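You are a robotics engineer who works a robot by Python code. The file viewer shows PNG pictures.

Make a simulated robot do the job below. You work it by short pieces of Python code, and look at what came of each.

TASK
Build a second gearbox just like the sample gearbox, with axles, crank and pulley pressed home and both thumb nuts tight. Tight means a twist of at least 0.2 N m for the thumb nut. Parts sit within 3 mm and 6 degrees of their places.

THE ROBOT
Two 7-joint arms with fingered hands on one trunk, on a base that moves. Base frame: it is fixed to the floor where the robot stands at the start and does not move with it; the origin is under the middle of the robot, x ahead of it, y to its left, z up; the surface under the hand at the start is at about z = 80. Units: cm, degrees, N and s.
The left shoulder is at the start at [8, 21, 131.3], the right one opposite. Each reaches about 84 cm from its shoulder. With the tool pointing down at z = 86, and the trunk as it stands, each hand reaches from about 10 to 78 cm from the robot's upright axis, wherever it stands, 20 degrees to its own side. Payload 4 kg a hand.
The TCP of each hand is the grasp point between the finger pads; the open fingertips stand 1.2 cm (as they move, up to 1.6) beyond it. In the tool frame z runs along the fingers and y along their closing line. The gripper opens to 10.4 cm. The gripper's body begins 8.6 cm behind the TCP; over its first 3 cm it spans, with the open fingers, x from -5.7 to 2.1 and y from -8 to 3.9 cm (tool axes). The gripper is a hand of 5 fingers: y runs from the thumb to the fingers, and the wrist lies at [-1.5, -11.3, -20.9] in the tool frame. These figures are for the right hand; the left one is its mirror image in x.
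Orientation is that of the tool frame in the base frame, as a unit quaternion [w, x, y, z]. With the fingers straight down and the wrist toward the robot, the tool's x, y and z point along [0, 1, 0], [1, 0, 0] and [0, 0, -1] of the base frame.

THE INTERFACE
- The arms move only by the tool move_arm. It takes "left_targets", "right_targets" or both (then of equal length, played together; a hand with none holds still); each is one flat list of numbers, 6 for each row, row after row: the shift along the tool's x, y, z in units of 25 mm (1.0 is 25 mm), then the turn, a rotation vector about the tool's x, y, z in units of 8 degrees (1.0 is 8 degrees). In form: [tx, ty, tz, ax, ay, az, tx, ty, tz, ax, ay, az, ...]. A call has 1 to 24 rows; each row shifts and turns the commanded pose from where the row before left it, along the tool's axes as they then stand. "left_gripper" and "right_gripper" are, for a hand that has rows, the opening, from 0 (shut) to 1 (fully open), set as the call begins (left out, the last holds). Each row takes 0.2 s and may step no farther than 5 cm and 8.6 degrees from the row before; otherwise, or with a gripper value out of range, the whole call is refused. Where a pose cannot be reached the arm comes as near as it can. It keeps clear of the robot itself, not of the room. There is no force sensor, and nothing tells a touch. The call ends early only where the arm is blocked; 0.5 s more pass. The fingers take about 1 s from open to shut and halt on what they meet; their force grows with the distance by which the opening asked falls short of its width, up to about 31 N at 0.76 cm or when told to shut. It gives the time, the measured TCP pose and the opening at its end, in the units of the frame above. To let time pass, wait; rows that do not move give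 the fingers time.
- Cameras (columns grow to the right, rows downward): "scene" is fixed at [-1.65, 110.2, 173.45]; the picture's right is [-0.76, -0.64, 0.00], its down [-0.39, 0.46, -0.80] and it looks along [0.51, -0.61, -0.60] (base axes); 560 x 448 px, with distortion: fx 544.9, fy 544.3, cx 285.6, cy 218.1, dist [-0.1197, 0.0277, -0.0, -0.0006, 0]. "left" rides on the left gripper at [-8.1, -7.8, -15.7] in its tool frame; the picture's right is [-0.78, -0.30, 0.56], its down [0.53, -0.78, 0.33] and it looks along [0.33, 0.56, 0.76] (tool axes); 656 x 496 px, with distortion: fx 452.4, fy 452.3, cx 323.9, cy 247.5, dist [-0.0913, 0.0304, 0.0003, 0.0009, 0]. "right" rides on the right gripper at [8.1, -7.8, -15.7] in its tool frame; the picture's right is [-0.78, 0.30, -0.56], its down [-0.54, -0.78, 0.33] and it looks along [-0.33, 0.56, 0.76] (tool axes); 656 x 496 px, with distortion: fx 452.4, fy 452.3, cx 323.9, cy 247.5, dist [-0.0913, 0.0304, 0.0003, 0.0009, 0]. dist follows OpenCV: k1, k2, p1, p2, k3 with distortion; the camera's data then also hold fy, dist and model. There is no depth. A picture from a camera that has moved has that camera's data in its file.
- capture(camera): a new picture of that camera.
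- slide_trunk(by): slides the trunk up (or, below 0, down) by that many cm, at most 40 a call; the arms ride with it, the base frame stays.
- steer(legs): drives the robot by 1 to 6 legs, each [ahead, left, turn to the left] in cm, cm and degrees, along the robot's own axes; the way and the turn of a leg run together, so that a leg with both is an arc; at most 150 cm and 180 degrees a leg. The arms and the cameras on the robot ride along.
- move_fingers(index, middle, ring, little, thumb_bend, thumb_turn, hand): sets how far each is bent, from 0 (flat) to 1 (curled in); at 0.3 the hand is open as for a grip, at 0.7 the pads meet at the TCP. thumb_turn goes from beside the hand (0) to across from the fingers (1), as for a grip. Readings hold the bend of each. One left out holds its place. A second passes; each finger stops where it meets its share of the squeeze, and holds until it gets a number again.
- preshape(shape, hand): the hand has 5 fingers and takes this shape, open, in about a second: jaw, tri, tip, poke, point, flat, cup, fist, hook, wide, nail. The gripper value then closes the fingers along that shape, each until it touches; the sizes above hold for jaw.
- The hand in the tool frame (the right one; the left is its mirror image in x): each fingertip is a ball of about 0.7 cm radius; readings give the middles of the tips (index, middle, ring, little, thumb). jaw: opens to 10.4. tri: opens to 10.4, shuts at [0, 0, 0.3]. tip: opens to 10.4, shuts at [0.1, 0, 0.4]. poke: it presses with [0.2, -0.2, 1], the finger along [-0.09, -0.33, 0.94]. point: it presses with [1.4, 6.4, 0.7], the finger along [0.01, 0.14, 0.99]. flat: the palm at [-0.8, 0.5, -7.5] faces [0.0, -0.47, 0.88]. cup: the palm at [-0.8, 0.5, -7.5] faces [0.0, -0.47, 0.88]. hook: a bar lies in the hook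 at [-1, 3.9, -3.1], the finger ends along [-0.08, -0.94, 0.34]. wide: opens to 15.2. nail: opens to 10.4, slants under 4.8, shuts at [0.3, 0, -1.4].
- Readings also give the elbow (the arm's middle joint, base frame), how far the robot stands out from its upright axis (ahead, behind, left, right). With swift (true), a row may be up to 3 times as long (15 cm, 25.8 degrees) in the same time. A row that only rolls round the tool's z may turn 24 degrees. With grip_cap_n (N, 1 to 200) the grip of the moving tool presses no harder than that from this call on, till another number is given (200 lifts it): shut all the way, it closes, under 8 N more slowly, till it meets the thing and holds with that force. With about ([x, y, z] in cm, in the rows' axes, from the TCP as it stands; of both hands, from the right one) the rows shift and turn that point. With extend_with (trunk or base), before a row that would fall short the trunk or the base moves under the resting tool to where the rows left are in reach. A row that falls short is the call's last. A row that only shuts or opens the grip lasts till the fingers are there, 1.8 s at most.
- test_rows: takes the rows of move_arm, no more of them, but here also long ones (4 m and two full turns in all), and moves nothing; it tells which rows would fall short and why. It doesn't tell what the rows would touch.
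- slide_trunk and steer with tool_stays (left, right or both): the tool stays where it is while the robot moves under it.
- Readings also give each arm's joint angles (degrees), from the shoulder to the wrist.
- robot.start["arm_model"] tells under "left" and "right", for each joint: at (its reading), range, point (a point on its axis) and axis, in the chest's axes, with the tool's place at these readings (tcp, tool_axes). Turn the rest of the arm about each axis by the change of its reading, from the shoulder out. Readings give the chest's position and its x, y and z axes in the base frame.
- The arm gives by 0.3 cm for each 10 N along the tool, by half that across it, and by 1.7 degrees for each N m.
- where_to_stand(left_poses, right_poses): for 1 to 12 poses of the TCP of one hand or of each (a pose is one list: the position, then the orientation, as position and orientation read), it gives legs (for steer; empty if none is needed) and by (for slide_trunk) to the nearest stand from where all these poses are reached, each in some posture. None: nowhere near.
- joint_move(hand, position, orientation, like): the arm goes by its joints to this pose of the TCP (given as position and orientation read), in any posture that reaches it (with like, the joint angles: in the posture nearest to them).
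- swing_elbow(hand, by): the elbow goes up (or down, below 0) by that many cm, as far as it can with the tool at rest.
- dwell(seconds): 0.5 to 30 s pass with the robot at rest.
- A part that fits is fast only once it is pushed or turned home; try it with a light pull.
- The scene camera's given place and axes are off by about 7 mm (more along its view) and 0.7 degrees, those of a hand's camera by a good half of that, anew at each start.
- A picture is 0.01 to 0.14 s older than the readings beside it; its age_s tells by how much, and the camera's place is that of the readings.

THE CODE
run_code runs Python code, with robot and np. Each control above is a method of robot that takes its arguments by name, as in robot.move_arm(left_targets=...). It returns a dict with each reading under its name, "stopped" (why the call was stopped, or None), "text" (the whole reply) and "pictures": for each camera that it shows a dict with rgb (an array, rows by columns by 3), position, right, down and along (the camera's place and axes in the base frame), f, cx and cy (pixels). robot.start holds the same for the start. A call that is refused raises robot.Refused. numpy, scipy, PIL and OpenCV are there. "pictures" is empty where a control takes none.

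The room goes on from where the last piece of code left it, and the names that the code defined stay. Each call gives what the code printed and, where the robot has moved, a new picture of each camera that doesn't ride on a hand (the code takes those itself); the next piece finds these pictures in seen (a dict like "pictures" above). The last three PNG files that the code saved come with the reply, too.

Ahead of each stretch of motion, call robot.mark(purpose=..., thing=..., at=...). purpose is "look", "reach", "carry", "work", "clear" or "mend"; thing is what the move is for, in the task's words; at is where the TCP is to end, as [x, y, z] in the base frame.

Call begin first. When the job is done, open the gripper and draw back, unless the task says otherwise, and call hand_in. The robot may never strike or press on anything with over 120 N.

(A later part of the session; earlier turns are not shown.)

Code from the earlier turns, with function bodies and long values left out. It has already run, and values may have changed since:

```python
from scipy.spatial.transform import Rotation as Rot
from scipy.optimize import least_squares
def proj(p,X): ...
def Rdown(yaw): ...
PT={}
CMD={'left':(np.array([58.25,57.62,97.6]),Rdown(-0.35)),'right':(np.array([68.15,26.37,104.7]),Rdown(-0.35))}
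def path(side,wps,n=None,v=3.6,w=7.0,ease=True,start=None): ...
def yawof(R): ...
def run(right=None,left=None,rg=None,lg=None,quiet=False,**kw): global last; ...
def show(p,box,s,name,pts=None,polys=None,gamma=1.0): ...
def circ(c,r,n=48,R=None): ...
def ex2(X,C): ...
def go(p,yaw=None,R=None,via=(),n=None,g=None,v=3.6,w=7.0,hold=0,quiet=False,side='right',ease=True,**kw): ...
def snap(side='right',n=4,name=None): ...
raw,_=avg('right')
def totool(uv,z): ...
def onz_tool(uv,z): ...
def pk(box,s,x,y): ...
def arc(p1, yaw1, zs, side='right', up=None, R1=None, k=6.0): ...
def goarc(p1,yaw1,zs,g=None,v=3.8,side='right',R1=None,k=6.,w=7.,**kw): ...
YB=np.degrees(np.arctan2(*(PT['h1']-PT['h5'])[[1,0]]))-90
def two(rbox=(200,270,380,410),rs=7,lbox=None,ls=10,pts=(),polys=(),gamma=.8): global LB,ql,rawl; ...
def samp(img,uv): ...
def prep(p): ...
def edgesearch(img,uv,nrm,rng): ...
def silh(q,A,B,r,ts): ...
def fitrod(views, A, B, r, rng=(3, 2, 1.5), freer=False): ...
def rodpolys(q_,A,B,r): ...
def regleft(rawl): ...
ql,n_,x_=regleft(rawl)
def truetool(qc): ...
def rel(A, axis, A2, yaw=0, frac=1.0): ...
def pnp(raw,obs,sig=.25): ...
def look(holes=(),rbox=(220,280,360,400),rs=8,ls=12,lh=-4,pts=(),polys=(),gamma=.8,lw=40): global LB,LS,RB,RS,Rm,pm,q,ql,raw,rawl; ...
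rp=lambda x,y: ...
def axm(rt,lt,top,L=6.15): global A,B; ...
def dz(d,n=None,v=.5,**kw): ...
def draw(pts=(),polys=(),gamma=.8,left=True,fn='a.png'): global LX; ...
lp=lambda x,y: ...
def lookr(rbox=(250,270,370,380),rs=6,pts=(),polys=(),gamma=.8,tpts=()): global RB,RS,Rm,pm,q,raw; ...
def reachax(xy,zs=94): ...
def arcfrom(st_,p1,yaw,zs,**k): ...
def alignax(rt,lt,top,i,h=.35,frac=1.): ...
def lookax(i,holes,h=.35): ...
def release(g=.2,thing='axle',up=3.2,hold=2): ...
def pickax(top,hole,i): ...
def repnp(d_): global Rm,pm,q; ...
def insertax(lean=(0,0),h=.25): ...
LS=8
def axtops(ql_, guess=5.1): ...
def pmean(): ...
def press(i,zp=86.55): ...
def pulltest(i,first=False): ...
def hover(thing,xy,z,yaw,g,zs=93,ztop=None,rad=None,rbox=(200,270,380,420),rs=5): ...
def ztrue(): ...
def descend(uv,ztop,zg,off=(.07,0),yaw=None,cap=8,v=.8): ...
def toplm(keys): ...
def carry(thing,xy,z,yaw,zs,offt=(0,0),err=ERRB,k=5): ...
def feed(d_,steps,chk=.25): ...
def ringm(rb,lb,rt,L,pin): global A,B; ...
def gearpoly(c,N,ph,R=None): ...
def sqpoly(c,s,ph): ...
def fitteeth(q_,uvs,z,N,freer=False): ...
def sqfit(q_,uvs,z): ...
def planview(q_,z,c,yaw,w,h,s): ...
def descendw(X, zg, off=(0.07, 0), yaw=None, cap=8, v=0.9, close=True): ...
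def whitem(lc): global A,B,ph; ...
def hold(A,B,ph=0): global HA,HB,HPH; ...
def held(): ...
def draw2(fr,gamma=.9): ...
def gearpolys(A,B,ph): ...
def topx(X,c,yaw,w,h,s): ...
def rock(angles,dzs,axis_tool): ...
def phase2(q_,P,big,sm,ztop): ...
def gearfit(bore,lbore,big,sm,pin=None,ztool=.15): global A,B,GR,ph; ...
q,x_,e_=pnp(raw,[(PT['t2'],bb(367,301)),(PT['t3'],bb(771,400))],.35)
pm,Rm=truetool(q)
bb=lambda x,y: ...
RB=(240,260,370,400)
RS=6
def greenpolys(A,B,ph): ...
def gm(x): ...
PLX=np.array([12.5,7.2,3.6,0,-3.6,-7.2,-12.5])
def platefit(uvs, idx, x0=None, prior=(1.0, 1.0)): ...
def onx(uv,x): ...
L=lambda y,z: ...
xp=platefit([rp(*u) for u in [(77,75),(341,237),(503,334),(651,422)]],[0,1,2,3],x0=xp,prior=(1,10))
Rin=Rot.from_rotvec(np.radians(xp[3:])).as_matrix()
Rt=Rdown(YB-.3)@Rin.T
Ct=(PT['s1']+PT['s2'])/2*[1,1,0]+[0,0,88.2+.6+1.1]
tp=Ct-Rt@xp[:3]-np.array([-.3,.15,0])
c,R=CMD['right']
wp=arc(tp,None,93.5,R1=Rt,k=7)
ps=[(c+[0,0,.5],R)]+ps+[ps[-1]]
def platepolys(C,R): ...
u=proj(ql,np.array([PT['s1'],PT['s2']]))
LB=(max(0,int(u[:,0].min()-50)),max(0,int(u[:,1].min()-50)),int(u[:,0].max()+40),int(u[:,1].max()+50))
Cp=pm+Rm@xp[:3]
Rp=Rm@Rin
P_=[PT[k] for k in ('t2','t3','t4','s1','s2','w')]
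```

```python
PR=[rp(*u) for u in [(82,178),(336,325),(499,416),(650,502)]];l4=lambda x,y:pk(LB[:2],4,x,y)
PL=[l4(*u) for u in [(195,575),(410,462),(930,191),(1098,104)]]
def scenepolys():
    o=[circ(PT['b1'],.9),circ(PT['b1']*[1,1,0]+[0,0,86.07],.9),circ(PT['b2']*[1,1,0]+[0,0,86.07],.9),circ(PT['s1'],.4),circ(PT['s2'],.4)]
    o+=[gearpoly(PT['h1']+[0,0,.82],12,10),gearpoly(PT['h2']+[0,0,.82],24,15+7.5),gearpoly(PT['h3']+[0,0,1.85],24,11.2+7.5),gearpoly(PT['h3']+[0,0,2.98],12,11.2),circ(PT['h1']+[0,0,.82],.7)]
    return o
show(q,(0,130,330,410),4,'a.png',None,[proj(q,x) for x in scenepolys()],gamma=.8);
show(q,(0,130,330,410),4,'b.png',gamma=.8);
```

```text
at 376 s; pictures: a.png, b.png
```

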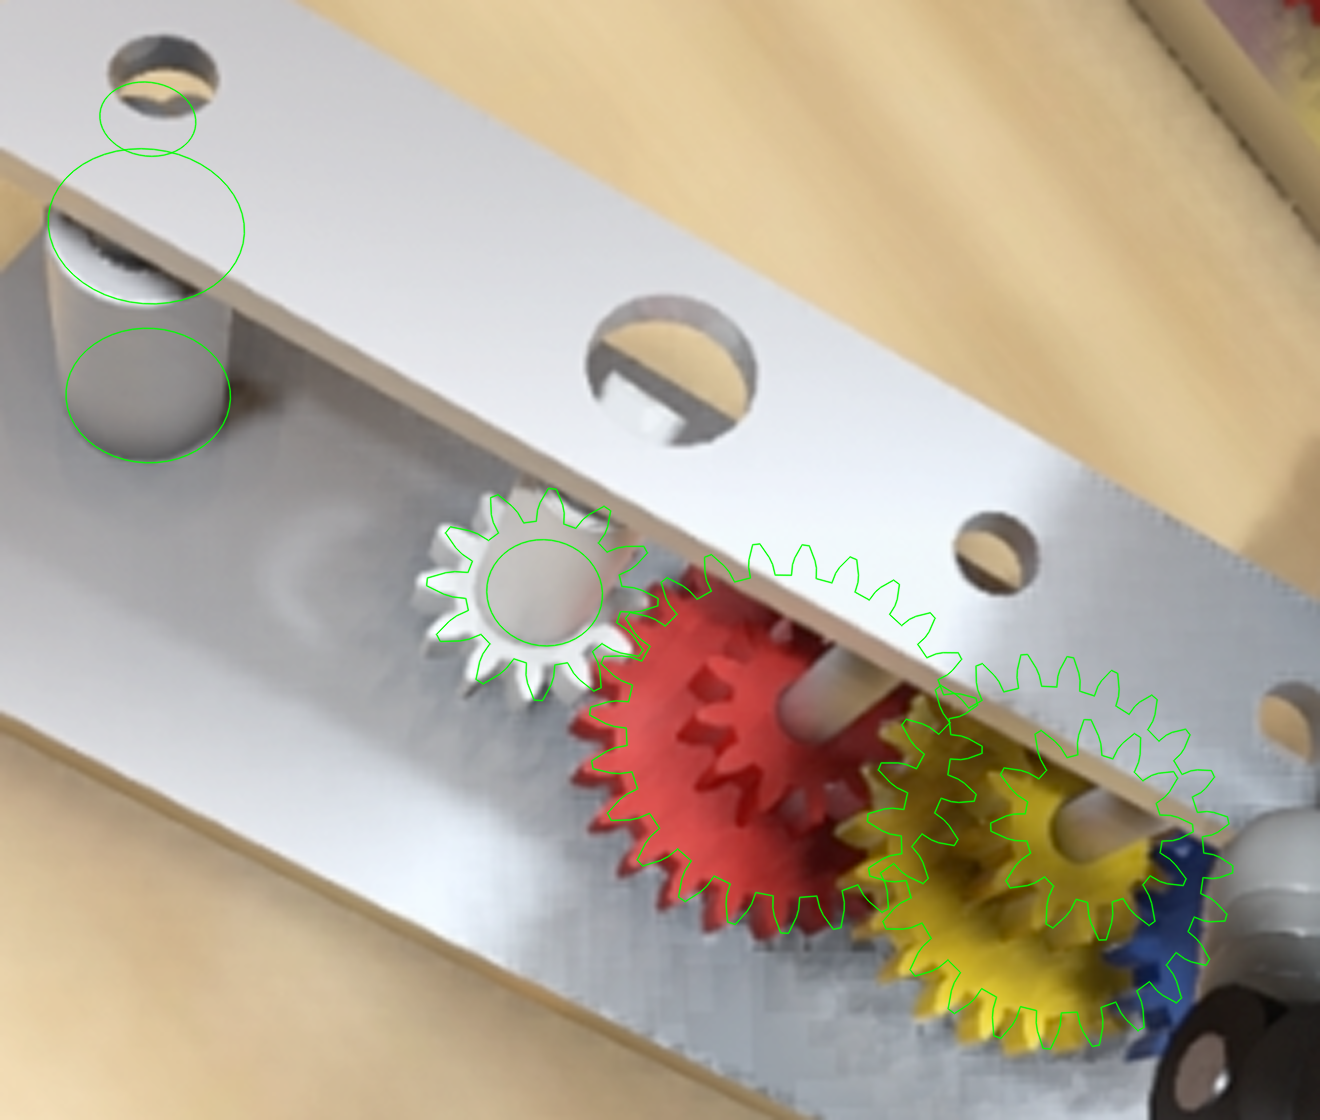

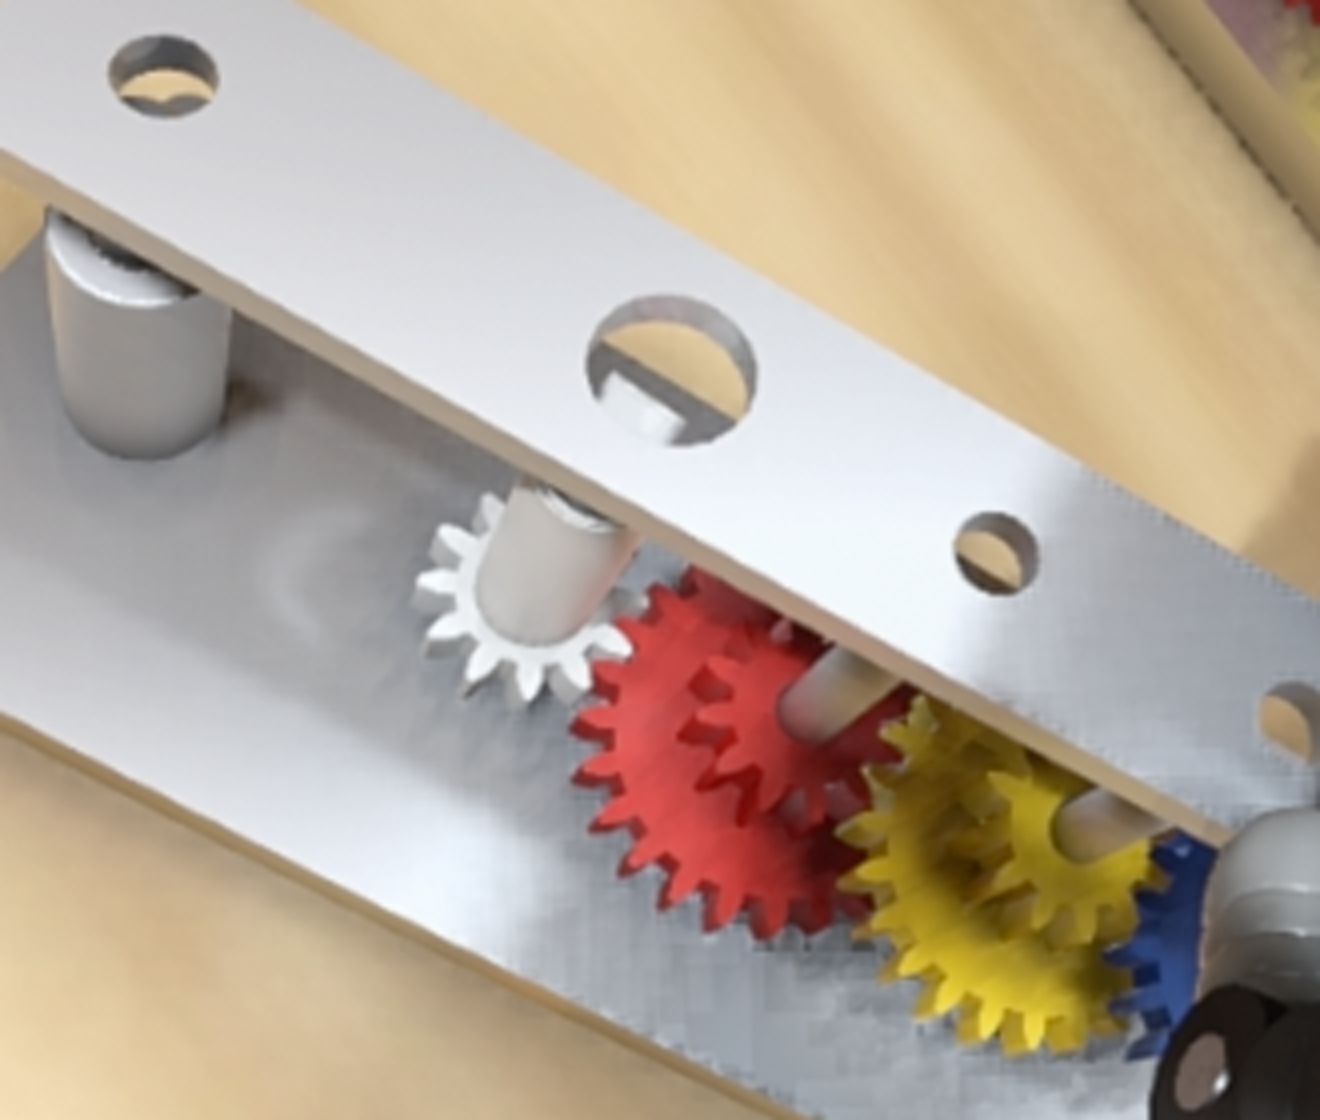

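```python
r4=lambda x,y:pk((0,130),4,x,y)
LM={'pb':PT['b1'],'wb':PT['h1']+[0,0,.82],'rb':PT['h2']+[0,0,1.95],'yb':PT['h3']+[0,0,2.98]}
q,x_,e_=pnp(raw,[(LM['pb'],r4(143,393)),(LM['wb'],r4(537,592)),(LM['rb'],r4(812,707)),(LM['yb'],r4(1086,828))],.4);pm,Rm=truetool(q);print(x_,e_.round(1),pm)
def platefit2(PR,ir,PL,il):
    global Cp,Rp,xp,Rin
    def M(x): return x[:3]+np.outer(PLX,(Rot.from_rotvec(np.radians(x[3:])).as_matrix()@Rdown(YB))[:,0])
    def f(x):
        X=M(x);return np.r_[(proj(q,X[ir])-PR).ravel()/.35,(proj(ql,X[il])-PL).ravel()/.45,np.dot(x[3:],Rdown(YB)[:,0])*10]
    s=least_squares(f,np.r_[pm,0,0,0]);x=s.x;Cp=x[:3];Rp=Rot.from_rotvec(np.radians(x[3:])).as_matrix()@Rdown(YB);X=M(x)
    Rin=Rm.T@Rp;xp=np.r_[Rm.T@(Cp-pm),np.degrees(Rot.from_matrix(Rin).as_rotvec())]
    print('res',s.fun.round(1),'\nin tool',xp,'pitch',np.degrees(np.arcsin(Rp[2,0])).round(2))
    for k,i in (('s1',0),('s2',6)):
        d=X[i]+Rp[:,2]*.6-PT[k];print(k,'hole bottom - stud top',d,'along,across',(d@Rdown(YB)[:,:2]).round(2))
    return X
X=platefit2(np.array([r4(163,76),r4(672,370),r4(997,553),rp(650,502)]),[0,1,2,3],np.array(PL),[0,1,5,6])
show(ql,LB,4,'b.png',proj(ql,P_),[proj(ql,x) for x in platepolys(Cp,Rp)+scenepolys()[:5]],gamma=.8);
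```

```text
[ 0.09  0.   -0.01  0.01  0.03 -0.05] [[-0.2  0.1]
 [ 0.1 -0.2]
 [ 0.1  0.5]
 [ 0.1 -0.3]] [67.71 51.62 89.09]
res [-0.8 -0.2  0.7 -0.5  0.5  0.6 -0.6 -0.7  1.   0.2  0.3  0.4  0.1  0.1  0.9 -0.4 -0. ] 
in tool [ 0.39 -0.   -0.59 -0.08 -7.08  0.86] pitch -3.99
s1 hole bottom - stud top [ 0.2  -0.1   0.04] along,across [-0.15  0.18]
s2 hole bottom - stud top [ 0.03 -0.07  1.78] along,across [-0.08  0.01]
at 376 s; pictures: b.png
```

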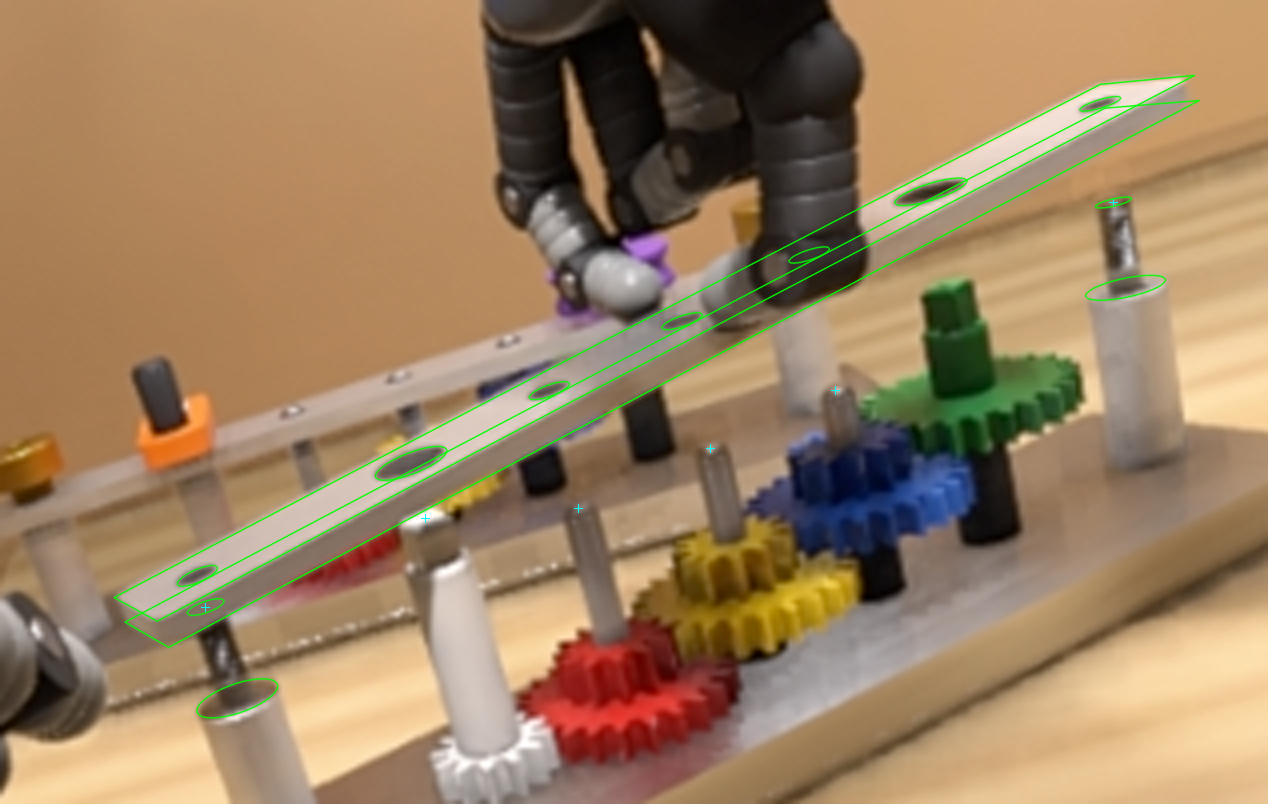

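```python
def plateto(z1,z2,off1=(0,0),off2=(0,0)):
    # hole bottoms go to the stud axes, z1 and z2 above the stud tops
    E=Rdown(YB);a=PT['s1']+[0,0,z1]+E[:,:2]@off1;b=PT['s2']+[0,0,z2]+E[:,:2]@off2
    ex=(a-b)/np.linalg.norm(a-b);ey=np.cross([0,0,-1],ex);ey/=np.linalg.norm(ey);R2=np.c_[ex,ey,np.cross(ex,ey)]
    C2=a-ex*12.5-R2[:,2]*.6;D=R2@Rp.T;c,R=CMD['right'];return c+(C2+D@(pm-Cp)-pm),D@R
def lookp():
    global LB,LS
    look(rbox=(0,130,330,410),rs=3,ls=2,lh=-2.5,lw=40)
    LB=(290,45,607,246);LS=4
    show(ql,LB,4,'b.png',proj(ql,P_),[proj(ql,x) for x in scenepolys()[1:3]],gamma=.8)
    show(q,RB,RS,'a.png',proj(q,list(LM.values())),[proj(q,x) for x in scenepolys()[:2]+[circ(LM['wb'],.7),circ(LM['rb'],.43),circ(LM['yb'],.43)]],gamma=.8)
p,R=plateto(.25,1.1);print(p-CMD['right'][0],yawof(R))
go(p,R=R,n=3);lookp()
```

```text
[-0.12  0.1  -0.24] 13.926940267285318
r t=377.2 cmd [67.78 51.64 89.03] yaw 13.9 err [-0.3   0.16 -0.21] rot [-0.3 -0.2  0.5] gap 1.94 tips [[0.47, 1.83, -1.21], [-0.84, -0.23, -5.9], [0.37, -2.0, -1.51]] 
pm [67.52 51.69 88.78] left reg 9
at 377 s; pictures: scene, b.png, a.png
```

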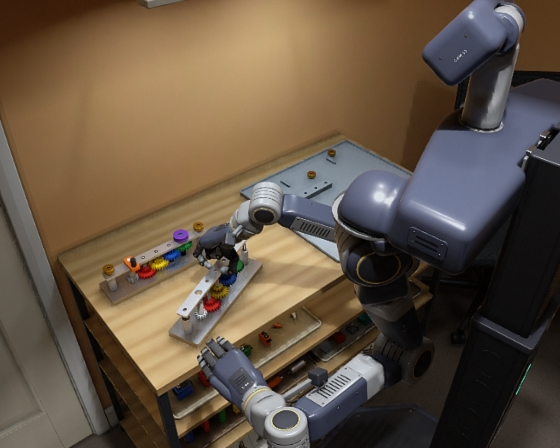

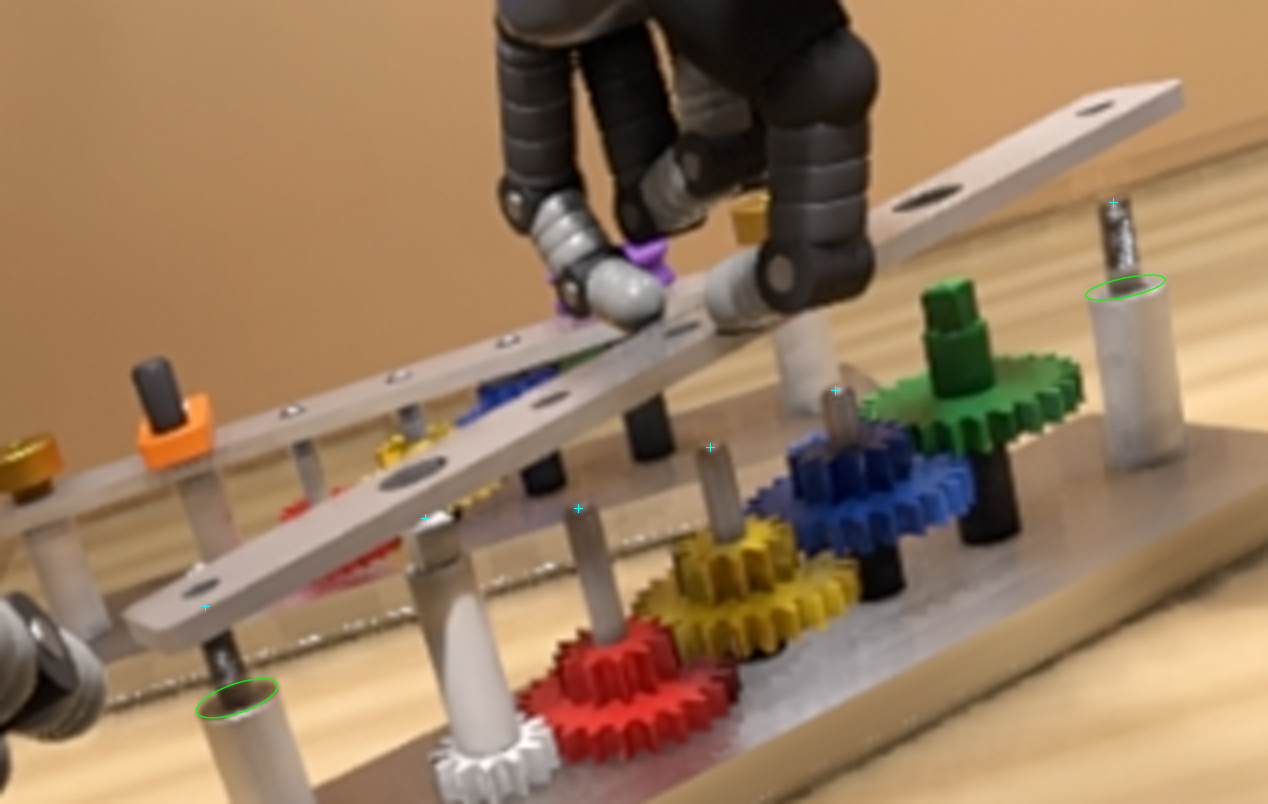

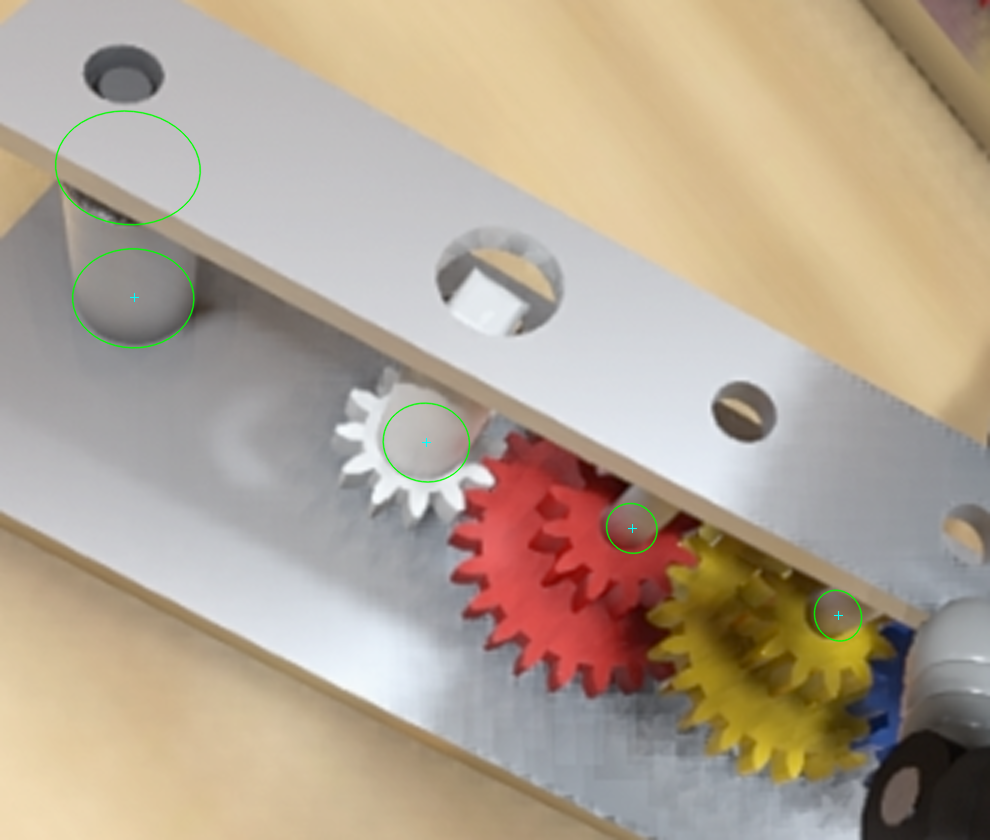

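```python
repnp({tuple(LM['pb']):(133,296),tuple(LM['wb']):(422,440),tuple(LM['rb']):(631,528),tuple(LM['yb']):(835,614)})
X=platefit2(np.array([rp(*u) for u in [(124,73),(499,281),(744,411),(970,533)]]),[0,1,2,3],np.array([l4(*u) for u in [(201,587),(413,472),(550,399),(680,328),(926,198),(1094,108)]]),[0,1,2,3,5,6])
```

```text
pnp [ 0.03  0.01 -0.02 -0.    0.01 -0.04] [[-0.2, 0.0], [0.9, 0.2], [-0.5, -0.4], [0.2, 0.1]] pm [67.53 51.66 88.8 ]
res [-3.  -1.2  0.8 -2.   0.6  0.3  4.8  1.6 -0.5  3.6 -0.3  3.  -0.2  2.1  0.7  1.9  0.9  0.2  0.7  0.1 -0. ] 
in tool [ 0.46  0.07 -0.67  0.07 -9.32  0.7 ] pitch -4.55
s1 hole bottom - stud top [-0.03 -0.04 -0.28] along,across [-0.03 -0.04]
s2 hole bottom - stud top [0.01 0.06 1.7 ] along,across [0.06 0.02]
at 377 s; pictures: none, as the robot has not moved
```

```python
p,R=plateto(-.4,.2);print(p-CMD['right'][0],yawof(R))
go(p,R=R,n=3);lookp()
```

```text
[ 0.01  0.   -0.83] 13.773613943758134
r t=378.3 cmd [67.79 51.64 88.2 ] yaw 13.8 err [-0.26  0.1  -0.04] rot [-0.4 -0.2  0.4] gap 1.94 tips [[0.47, 1.83, -1.21], [-0.84, -0.23, -5.9], [0.37, -2.0, -1.51]] 
pm [67.5  51.8  88.23] left reg 9
at 378 s; pictures: scene, b.png, a.png
```

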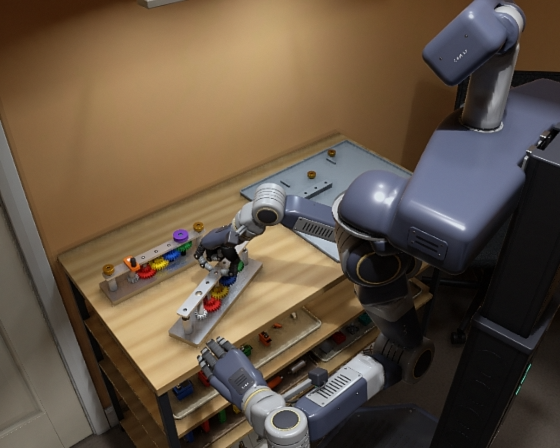

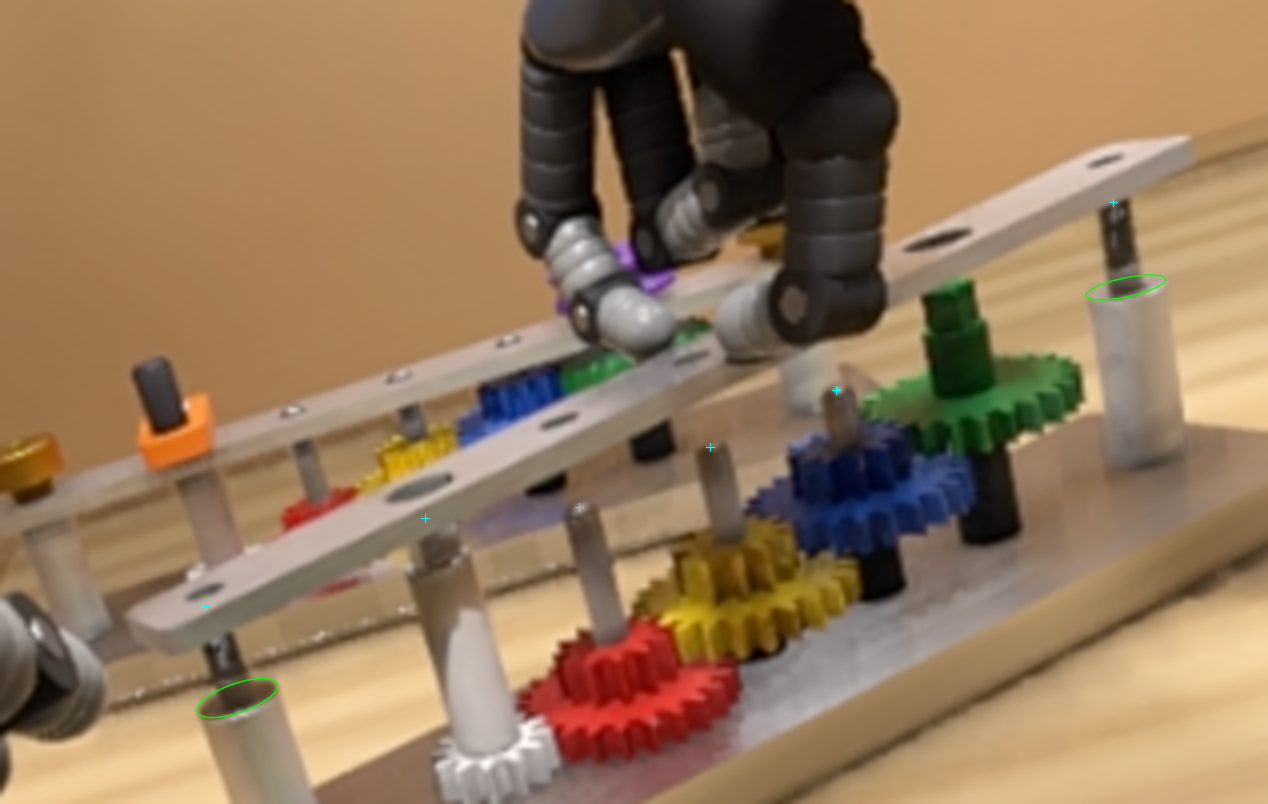

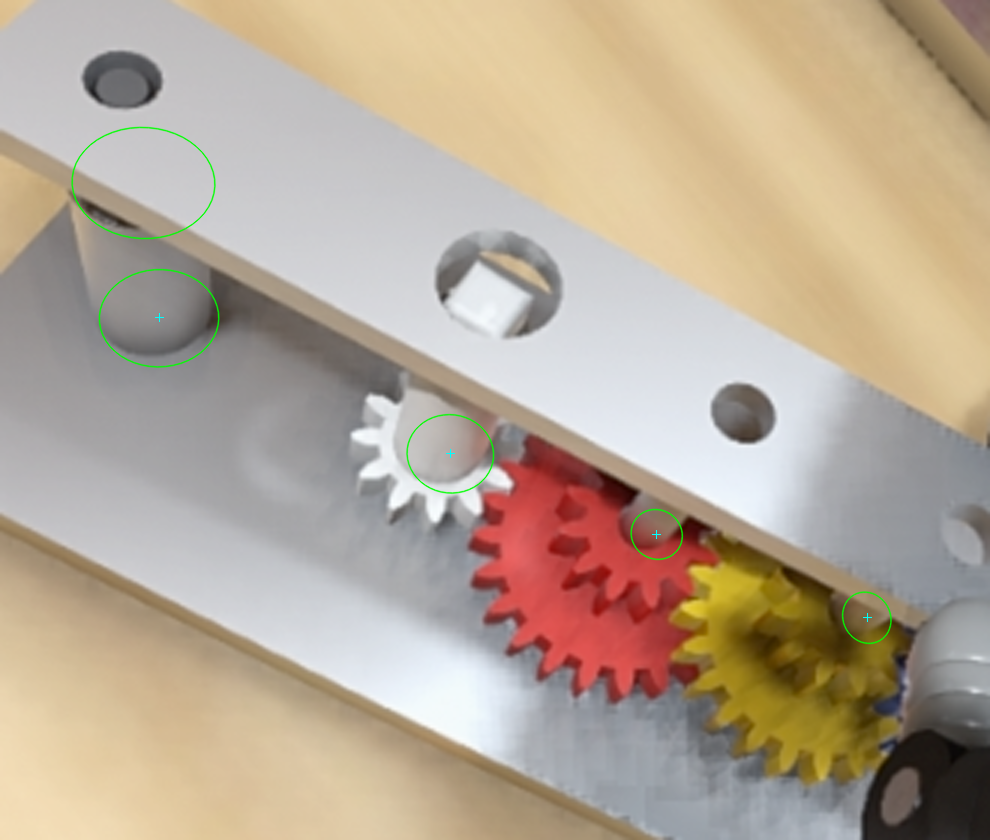

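```python
repnp({tuple(LM['pb']):(150,306),tuple(LM['wb']):(437,443),tuple(LM['rb']):(646,523),tuple(LM['yb']):(857,606)})
X=platefit2(np.array([rp(*u) for u in [(122,79),(498,284),(743,412)]]+[pk((0,60),2,650,502)]),[0,1,2,3],np.array([l4(*u) for u in [(203,592),(419,488),(559,421),(690,356),(937,239),(1104,160)]]),[0,1,2,3,5,6])
show(ql,(500,60,610,150),10,'b.png',proj(ql,[PT['s2'],X[6],X[5],PT['h5']+[0,0,6.35]]),[proj(ql,x) for x in platepolys(Cp,Rp)],gamma=.8);
```

```text
pnp [ 0.14  0.16  0.01 -0.05  0.05 -0.01] [[-0.2, 0.1], [1.1, -0.2], [0.1, 0.0], [-0.2, 0.2]] pm [67.47 51.56 88.22]
res [-1.4 -0.2  0.8 -0.4  0.2  2.3 -1.8 -6.6  1.6  0.   1.8 -0.2  1.4 -0.2  2.6  0.5  3.  -0.1  3.5 -0.5 -0. ] 
in tool [ 0.44  0.07 -0.59  0.26 -9.45  0.53] pitch -1.62
s1 hole bottom - stud top [-0.1  -0.12 -0.29] along,across [-0.1  -0.12]
s2 hole bottom - stud top [-0.01 -0.08  0.42] along,across [-0.08 -0.03]
at 378 s; pictures: b.png
```

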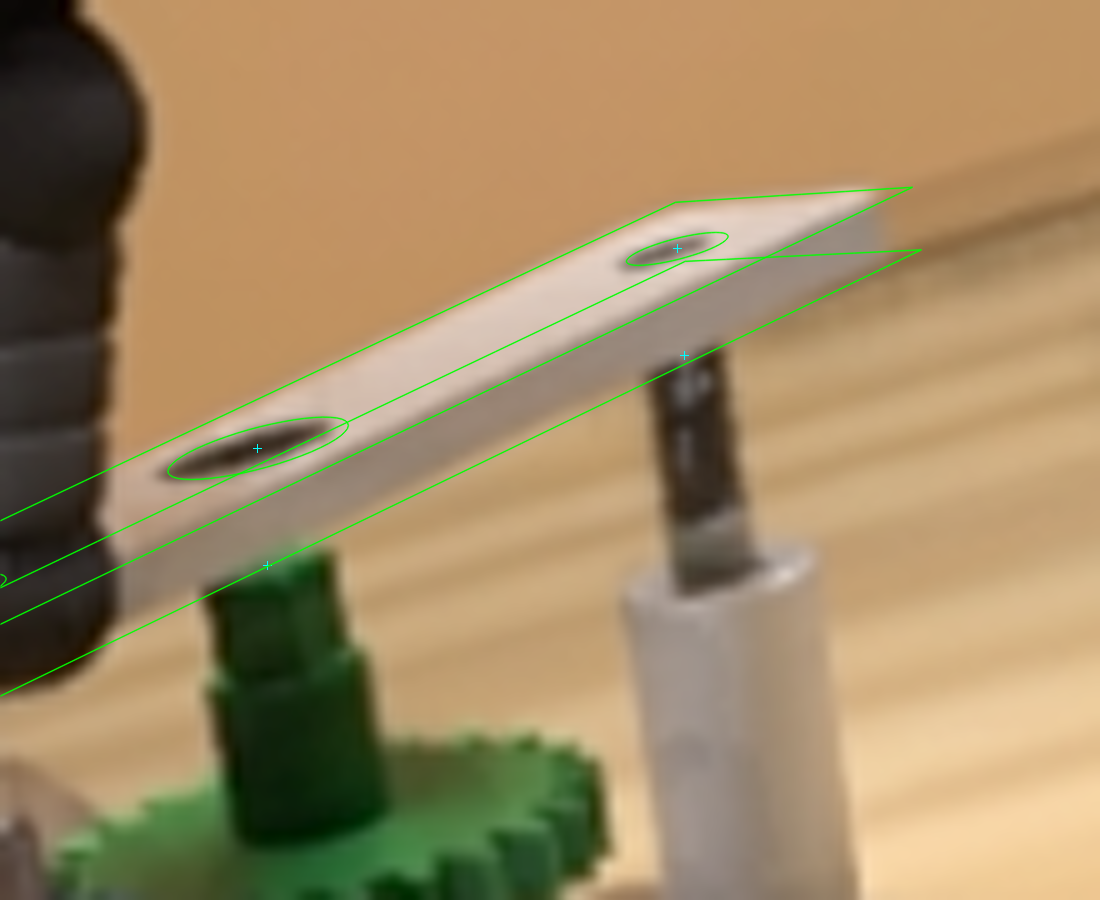

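```python
p,R=plateto(-.65,-.6,(-.08,-.08),(-.06,-.02));print(p-CMD['right'][0],yawof(R))
robot.mark(purpose='carry',thing='top plate',at=(p-[0,0,1.5]).tolist())
go(p,R=R,n=4,ease=False);lookp()
```

```text
[ 0.02  0.02 -0.7 ] 13.703223578302946
r t=379.3 cmd [67.82 51.66 87.5 ] yaw 13.7 err [-0.15  0.06  0.06] rot [-0.6 -0.3  0.2] gap 1.97 tips [[0.47, 1.83, -1.21], [-0.84, -0.23, -5.9], [0.37, -2.0, -1.51]] 
pm [67.52 51.75 87.75] left reg 9
at 379 s; pictures: scene, b.png, a.png
```

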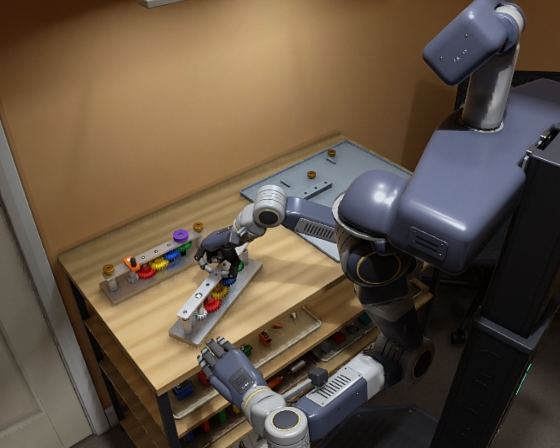

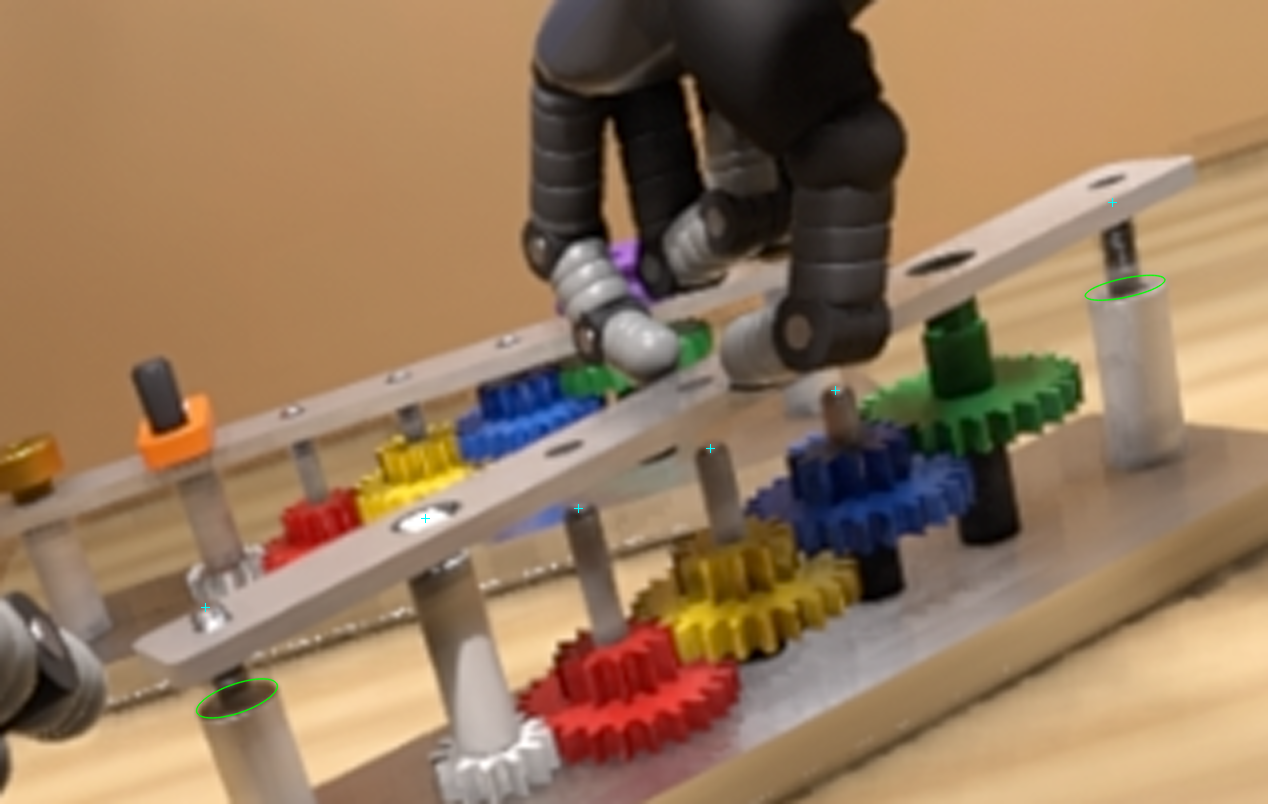

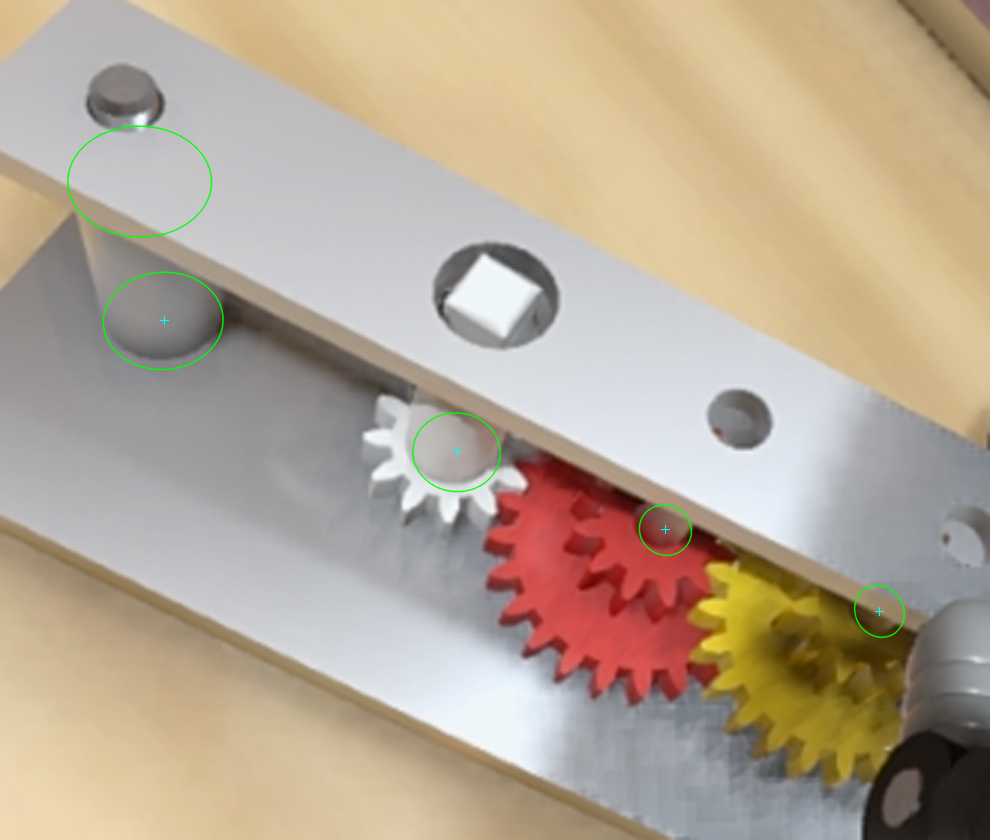

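```python
def swing(seq):
    # seq: (across shift of the right end, its drop, drop of the left end), about stud 1
    c,R=CMD['right'];E=Rdown(YB);piv=PT['s1']*[1,1,0]+[0,0,c[2]]+np.array([.3,-.1,0]);ps=[]
    for a_,d2,d1 in seq:
        D=Rot.from_rotvec(np.array([0,0,1])*a_/25+E[:,1]*(d2-d1)/25).as_matrix()
        ps.append((piv+D@(c-piv)-[0,0,d1],D@R))
    return ps
ps=swing([(-.06,.15,0),(-.12,.3,0),(-.08,.45,0),(-.05,.6,0)])
print([(p-CMD['right'][0]).round(2) for p,R in ps],[round(yawof(R),2) for p,R in ps],(ps[-1][1]@Rin)[:,0])
run(right=ps);lookp()
```

```text
[array([-0.03, -0.01, -0.08]), array([-0.06, -0.01, -0.15]), array([-0.04, -0.01, -0.23]), array([-0.03, -0.  , -0.31])] [np.float64(13.57), np.float64(13.43), np.float64(13.52), np.float64(13.59)] [-0.23  0.97  0.03]
r t=380.3 cmd [67.79 51.65 87.2 ] yaw 13.6 err [-0.18  0.18 -0.06] rot [-0.3 -0.4  0.2] gap 1.97 tips [[0.47, 1.83, -1.21], [-0.84, -0.23, -5.9], [0.37, -2.0, -1.51]] 
pm [67.59 51.76 87.05] left reg 9
at 380 s; pictures: scene, b.png, a.png
```

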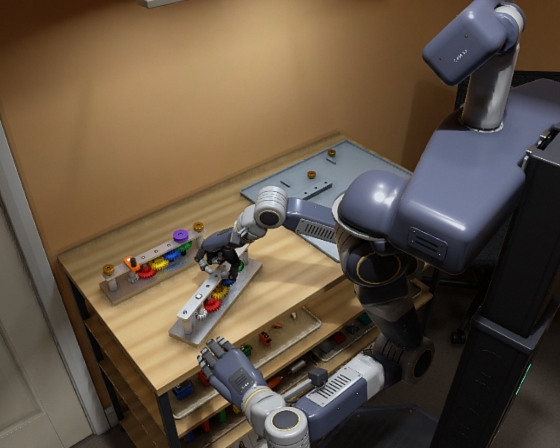

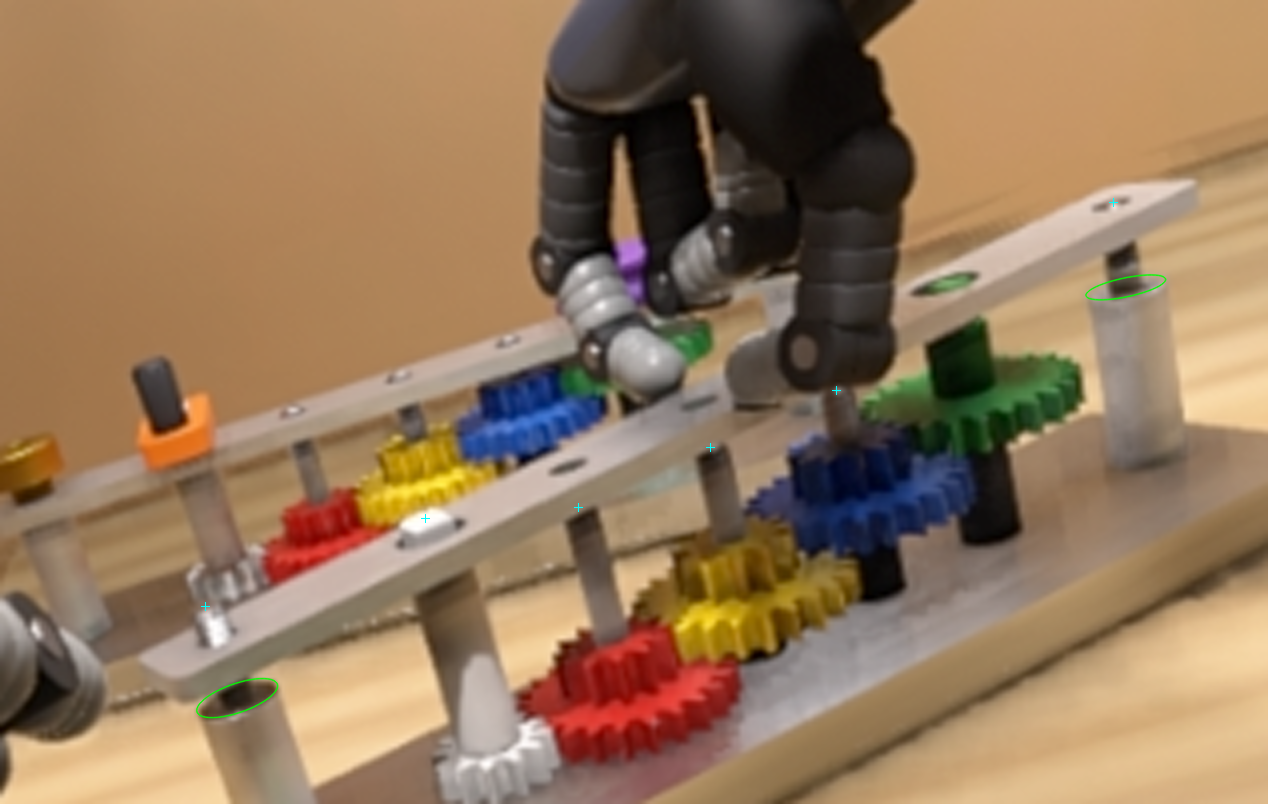

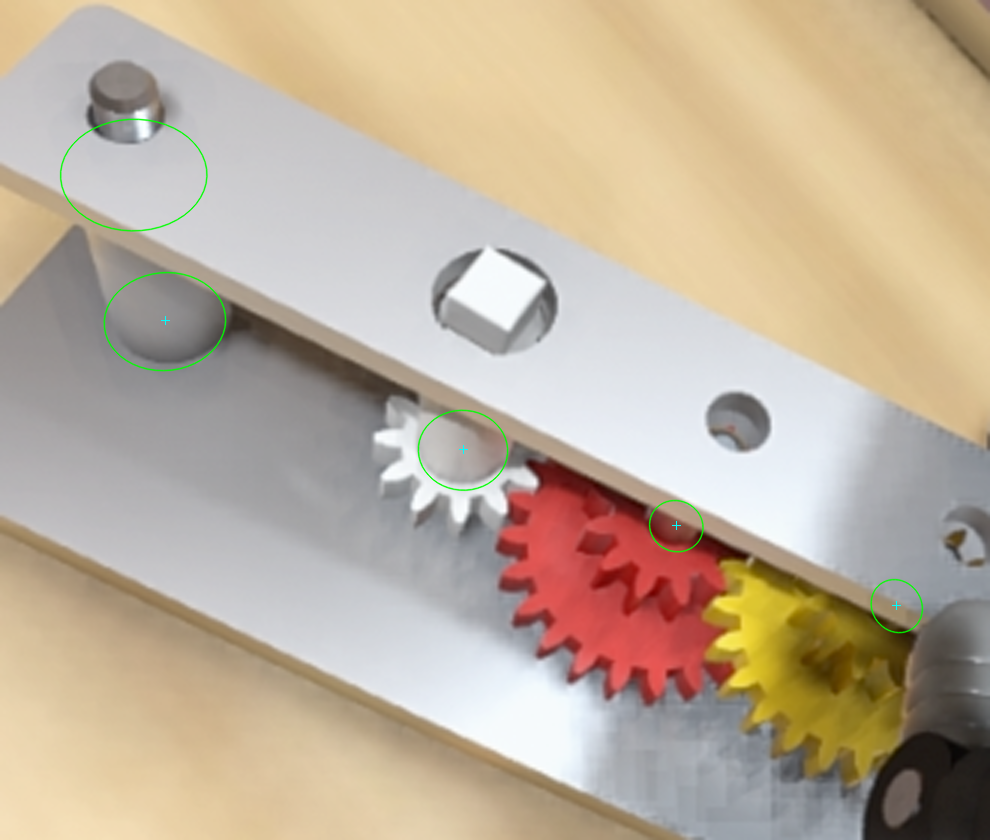

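```python
ps=swing([(0,.25,.15),(.03,.5,.3),(-.03,.75,.45),(.03,1.0,.6),(-.03,1.25,.78),(0,1.5,.95),(0,1.5,.95)])
run(right=ps);lookp()
Cf=(PT['s1']+PT['s2'])/2*[1,1,0]+[0,0,86.67]
show(ql,LB,4,'b.png',None,[proj(ql,x) for x in platepolys(Cf,Rdown(YB))[:2]],gamma=.8);
```

```text
r t=381.8 cmd [67.79 51.66 85.97] yaw 13.6 err [-0.31  0.09  0.09] rot [-0.5 -0.3  0.6] gap 2.0 tips [[0.23, 1.76, -1.11], [-0.84, -0.23, -5.9], [0.22, -2.05, -1.45]] 
pm [67.49 51.89 86.06] left reg 9
at 382 s; pictures: scene, a.png, b.png
```

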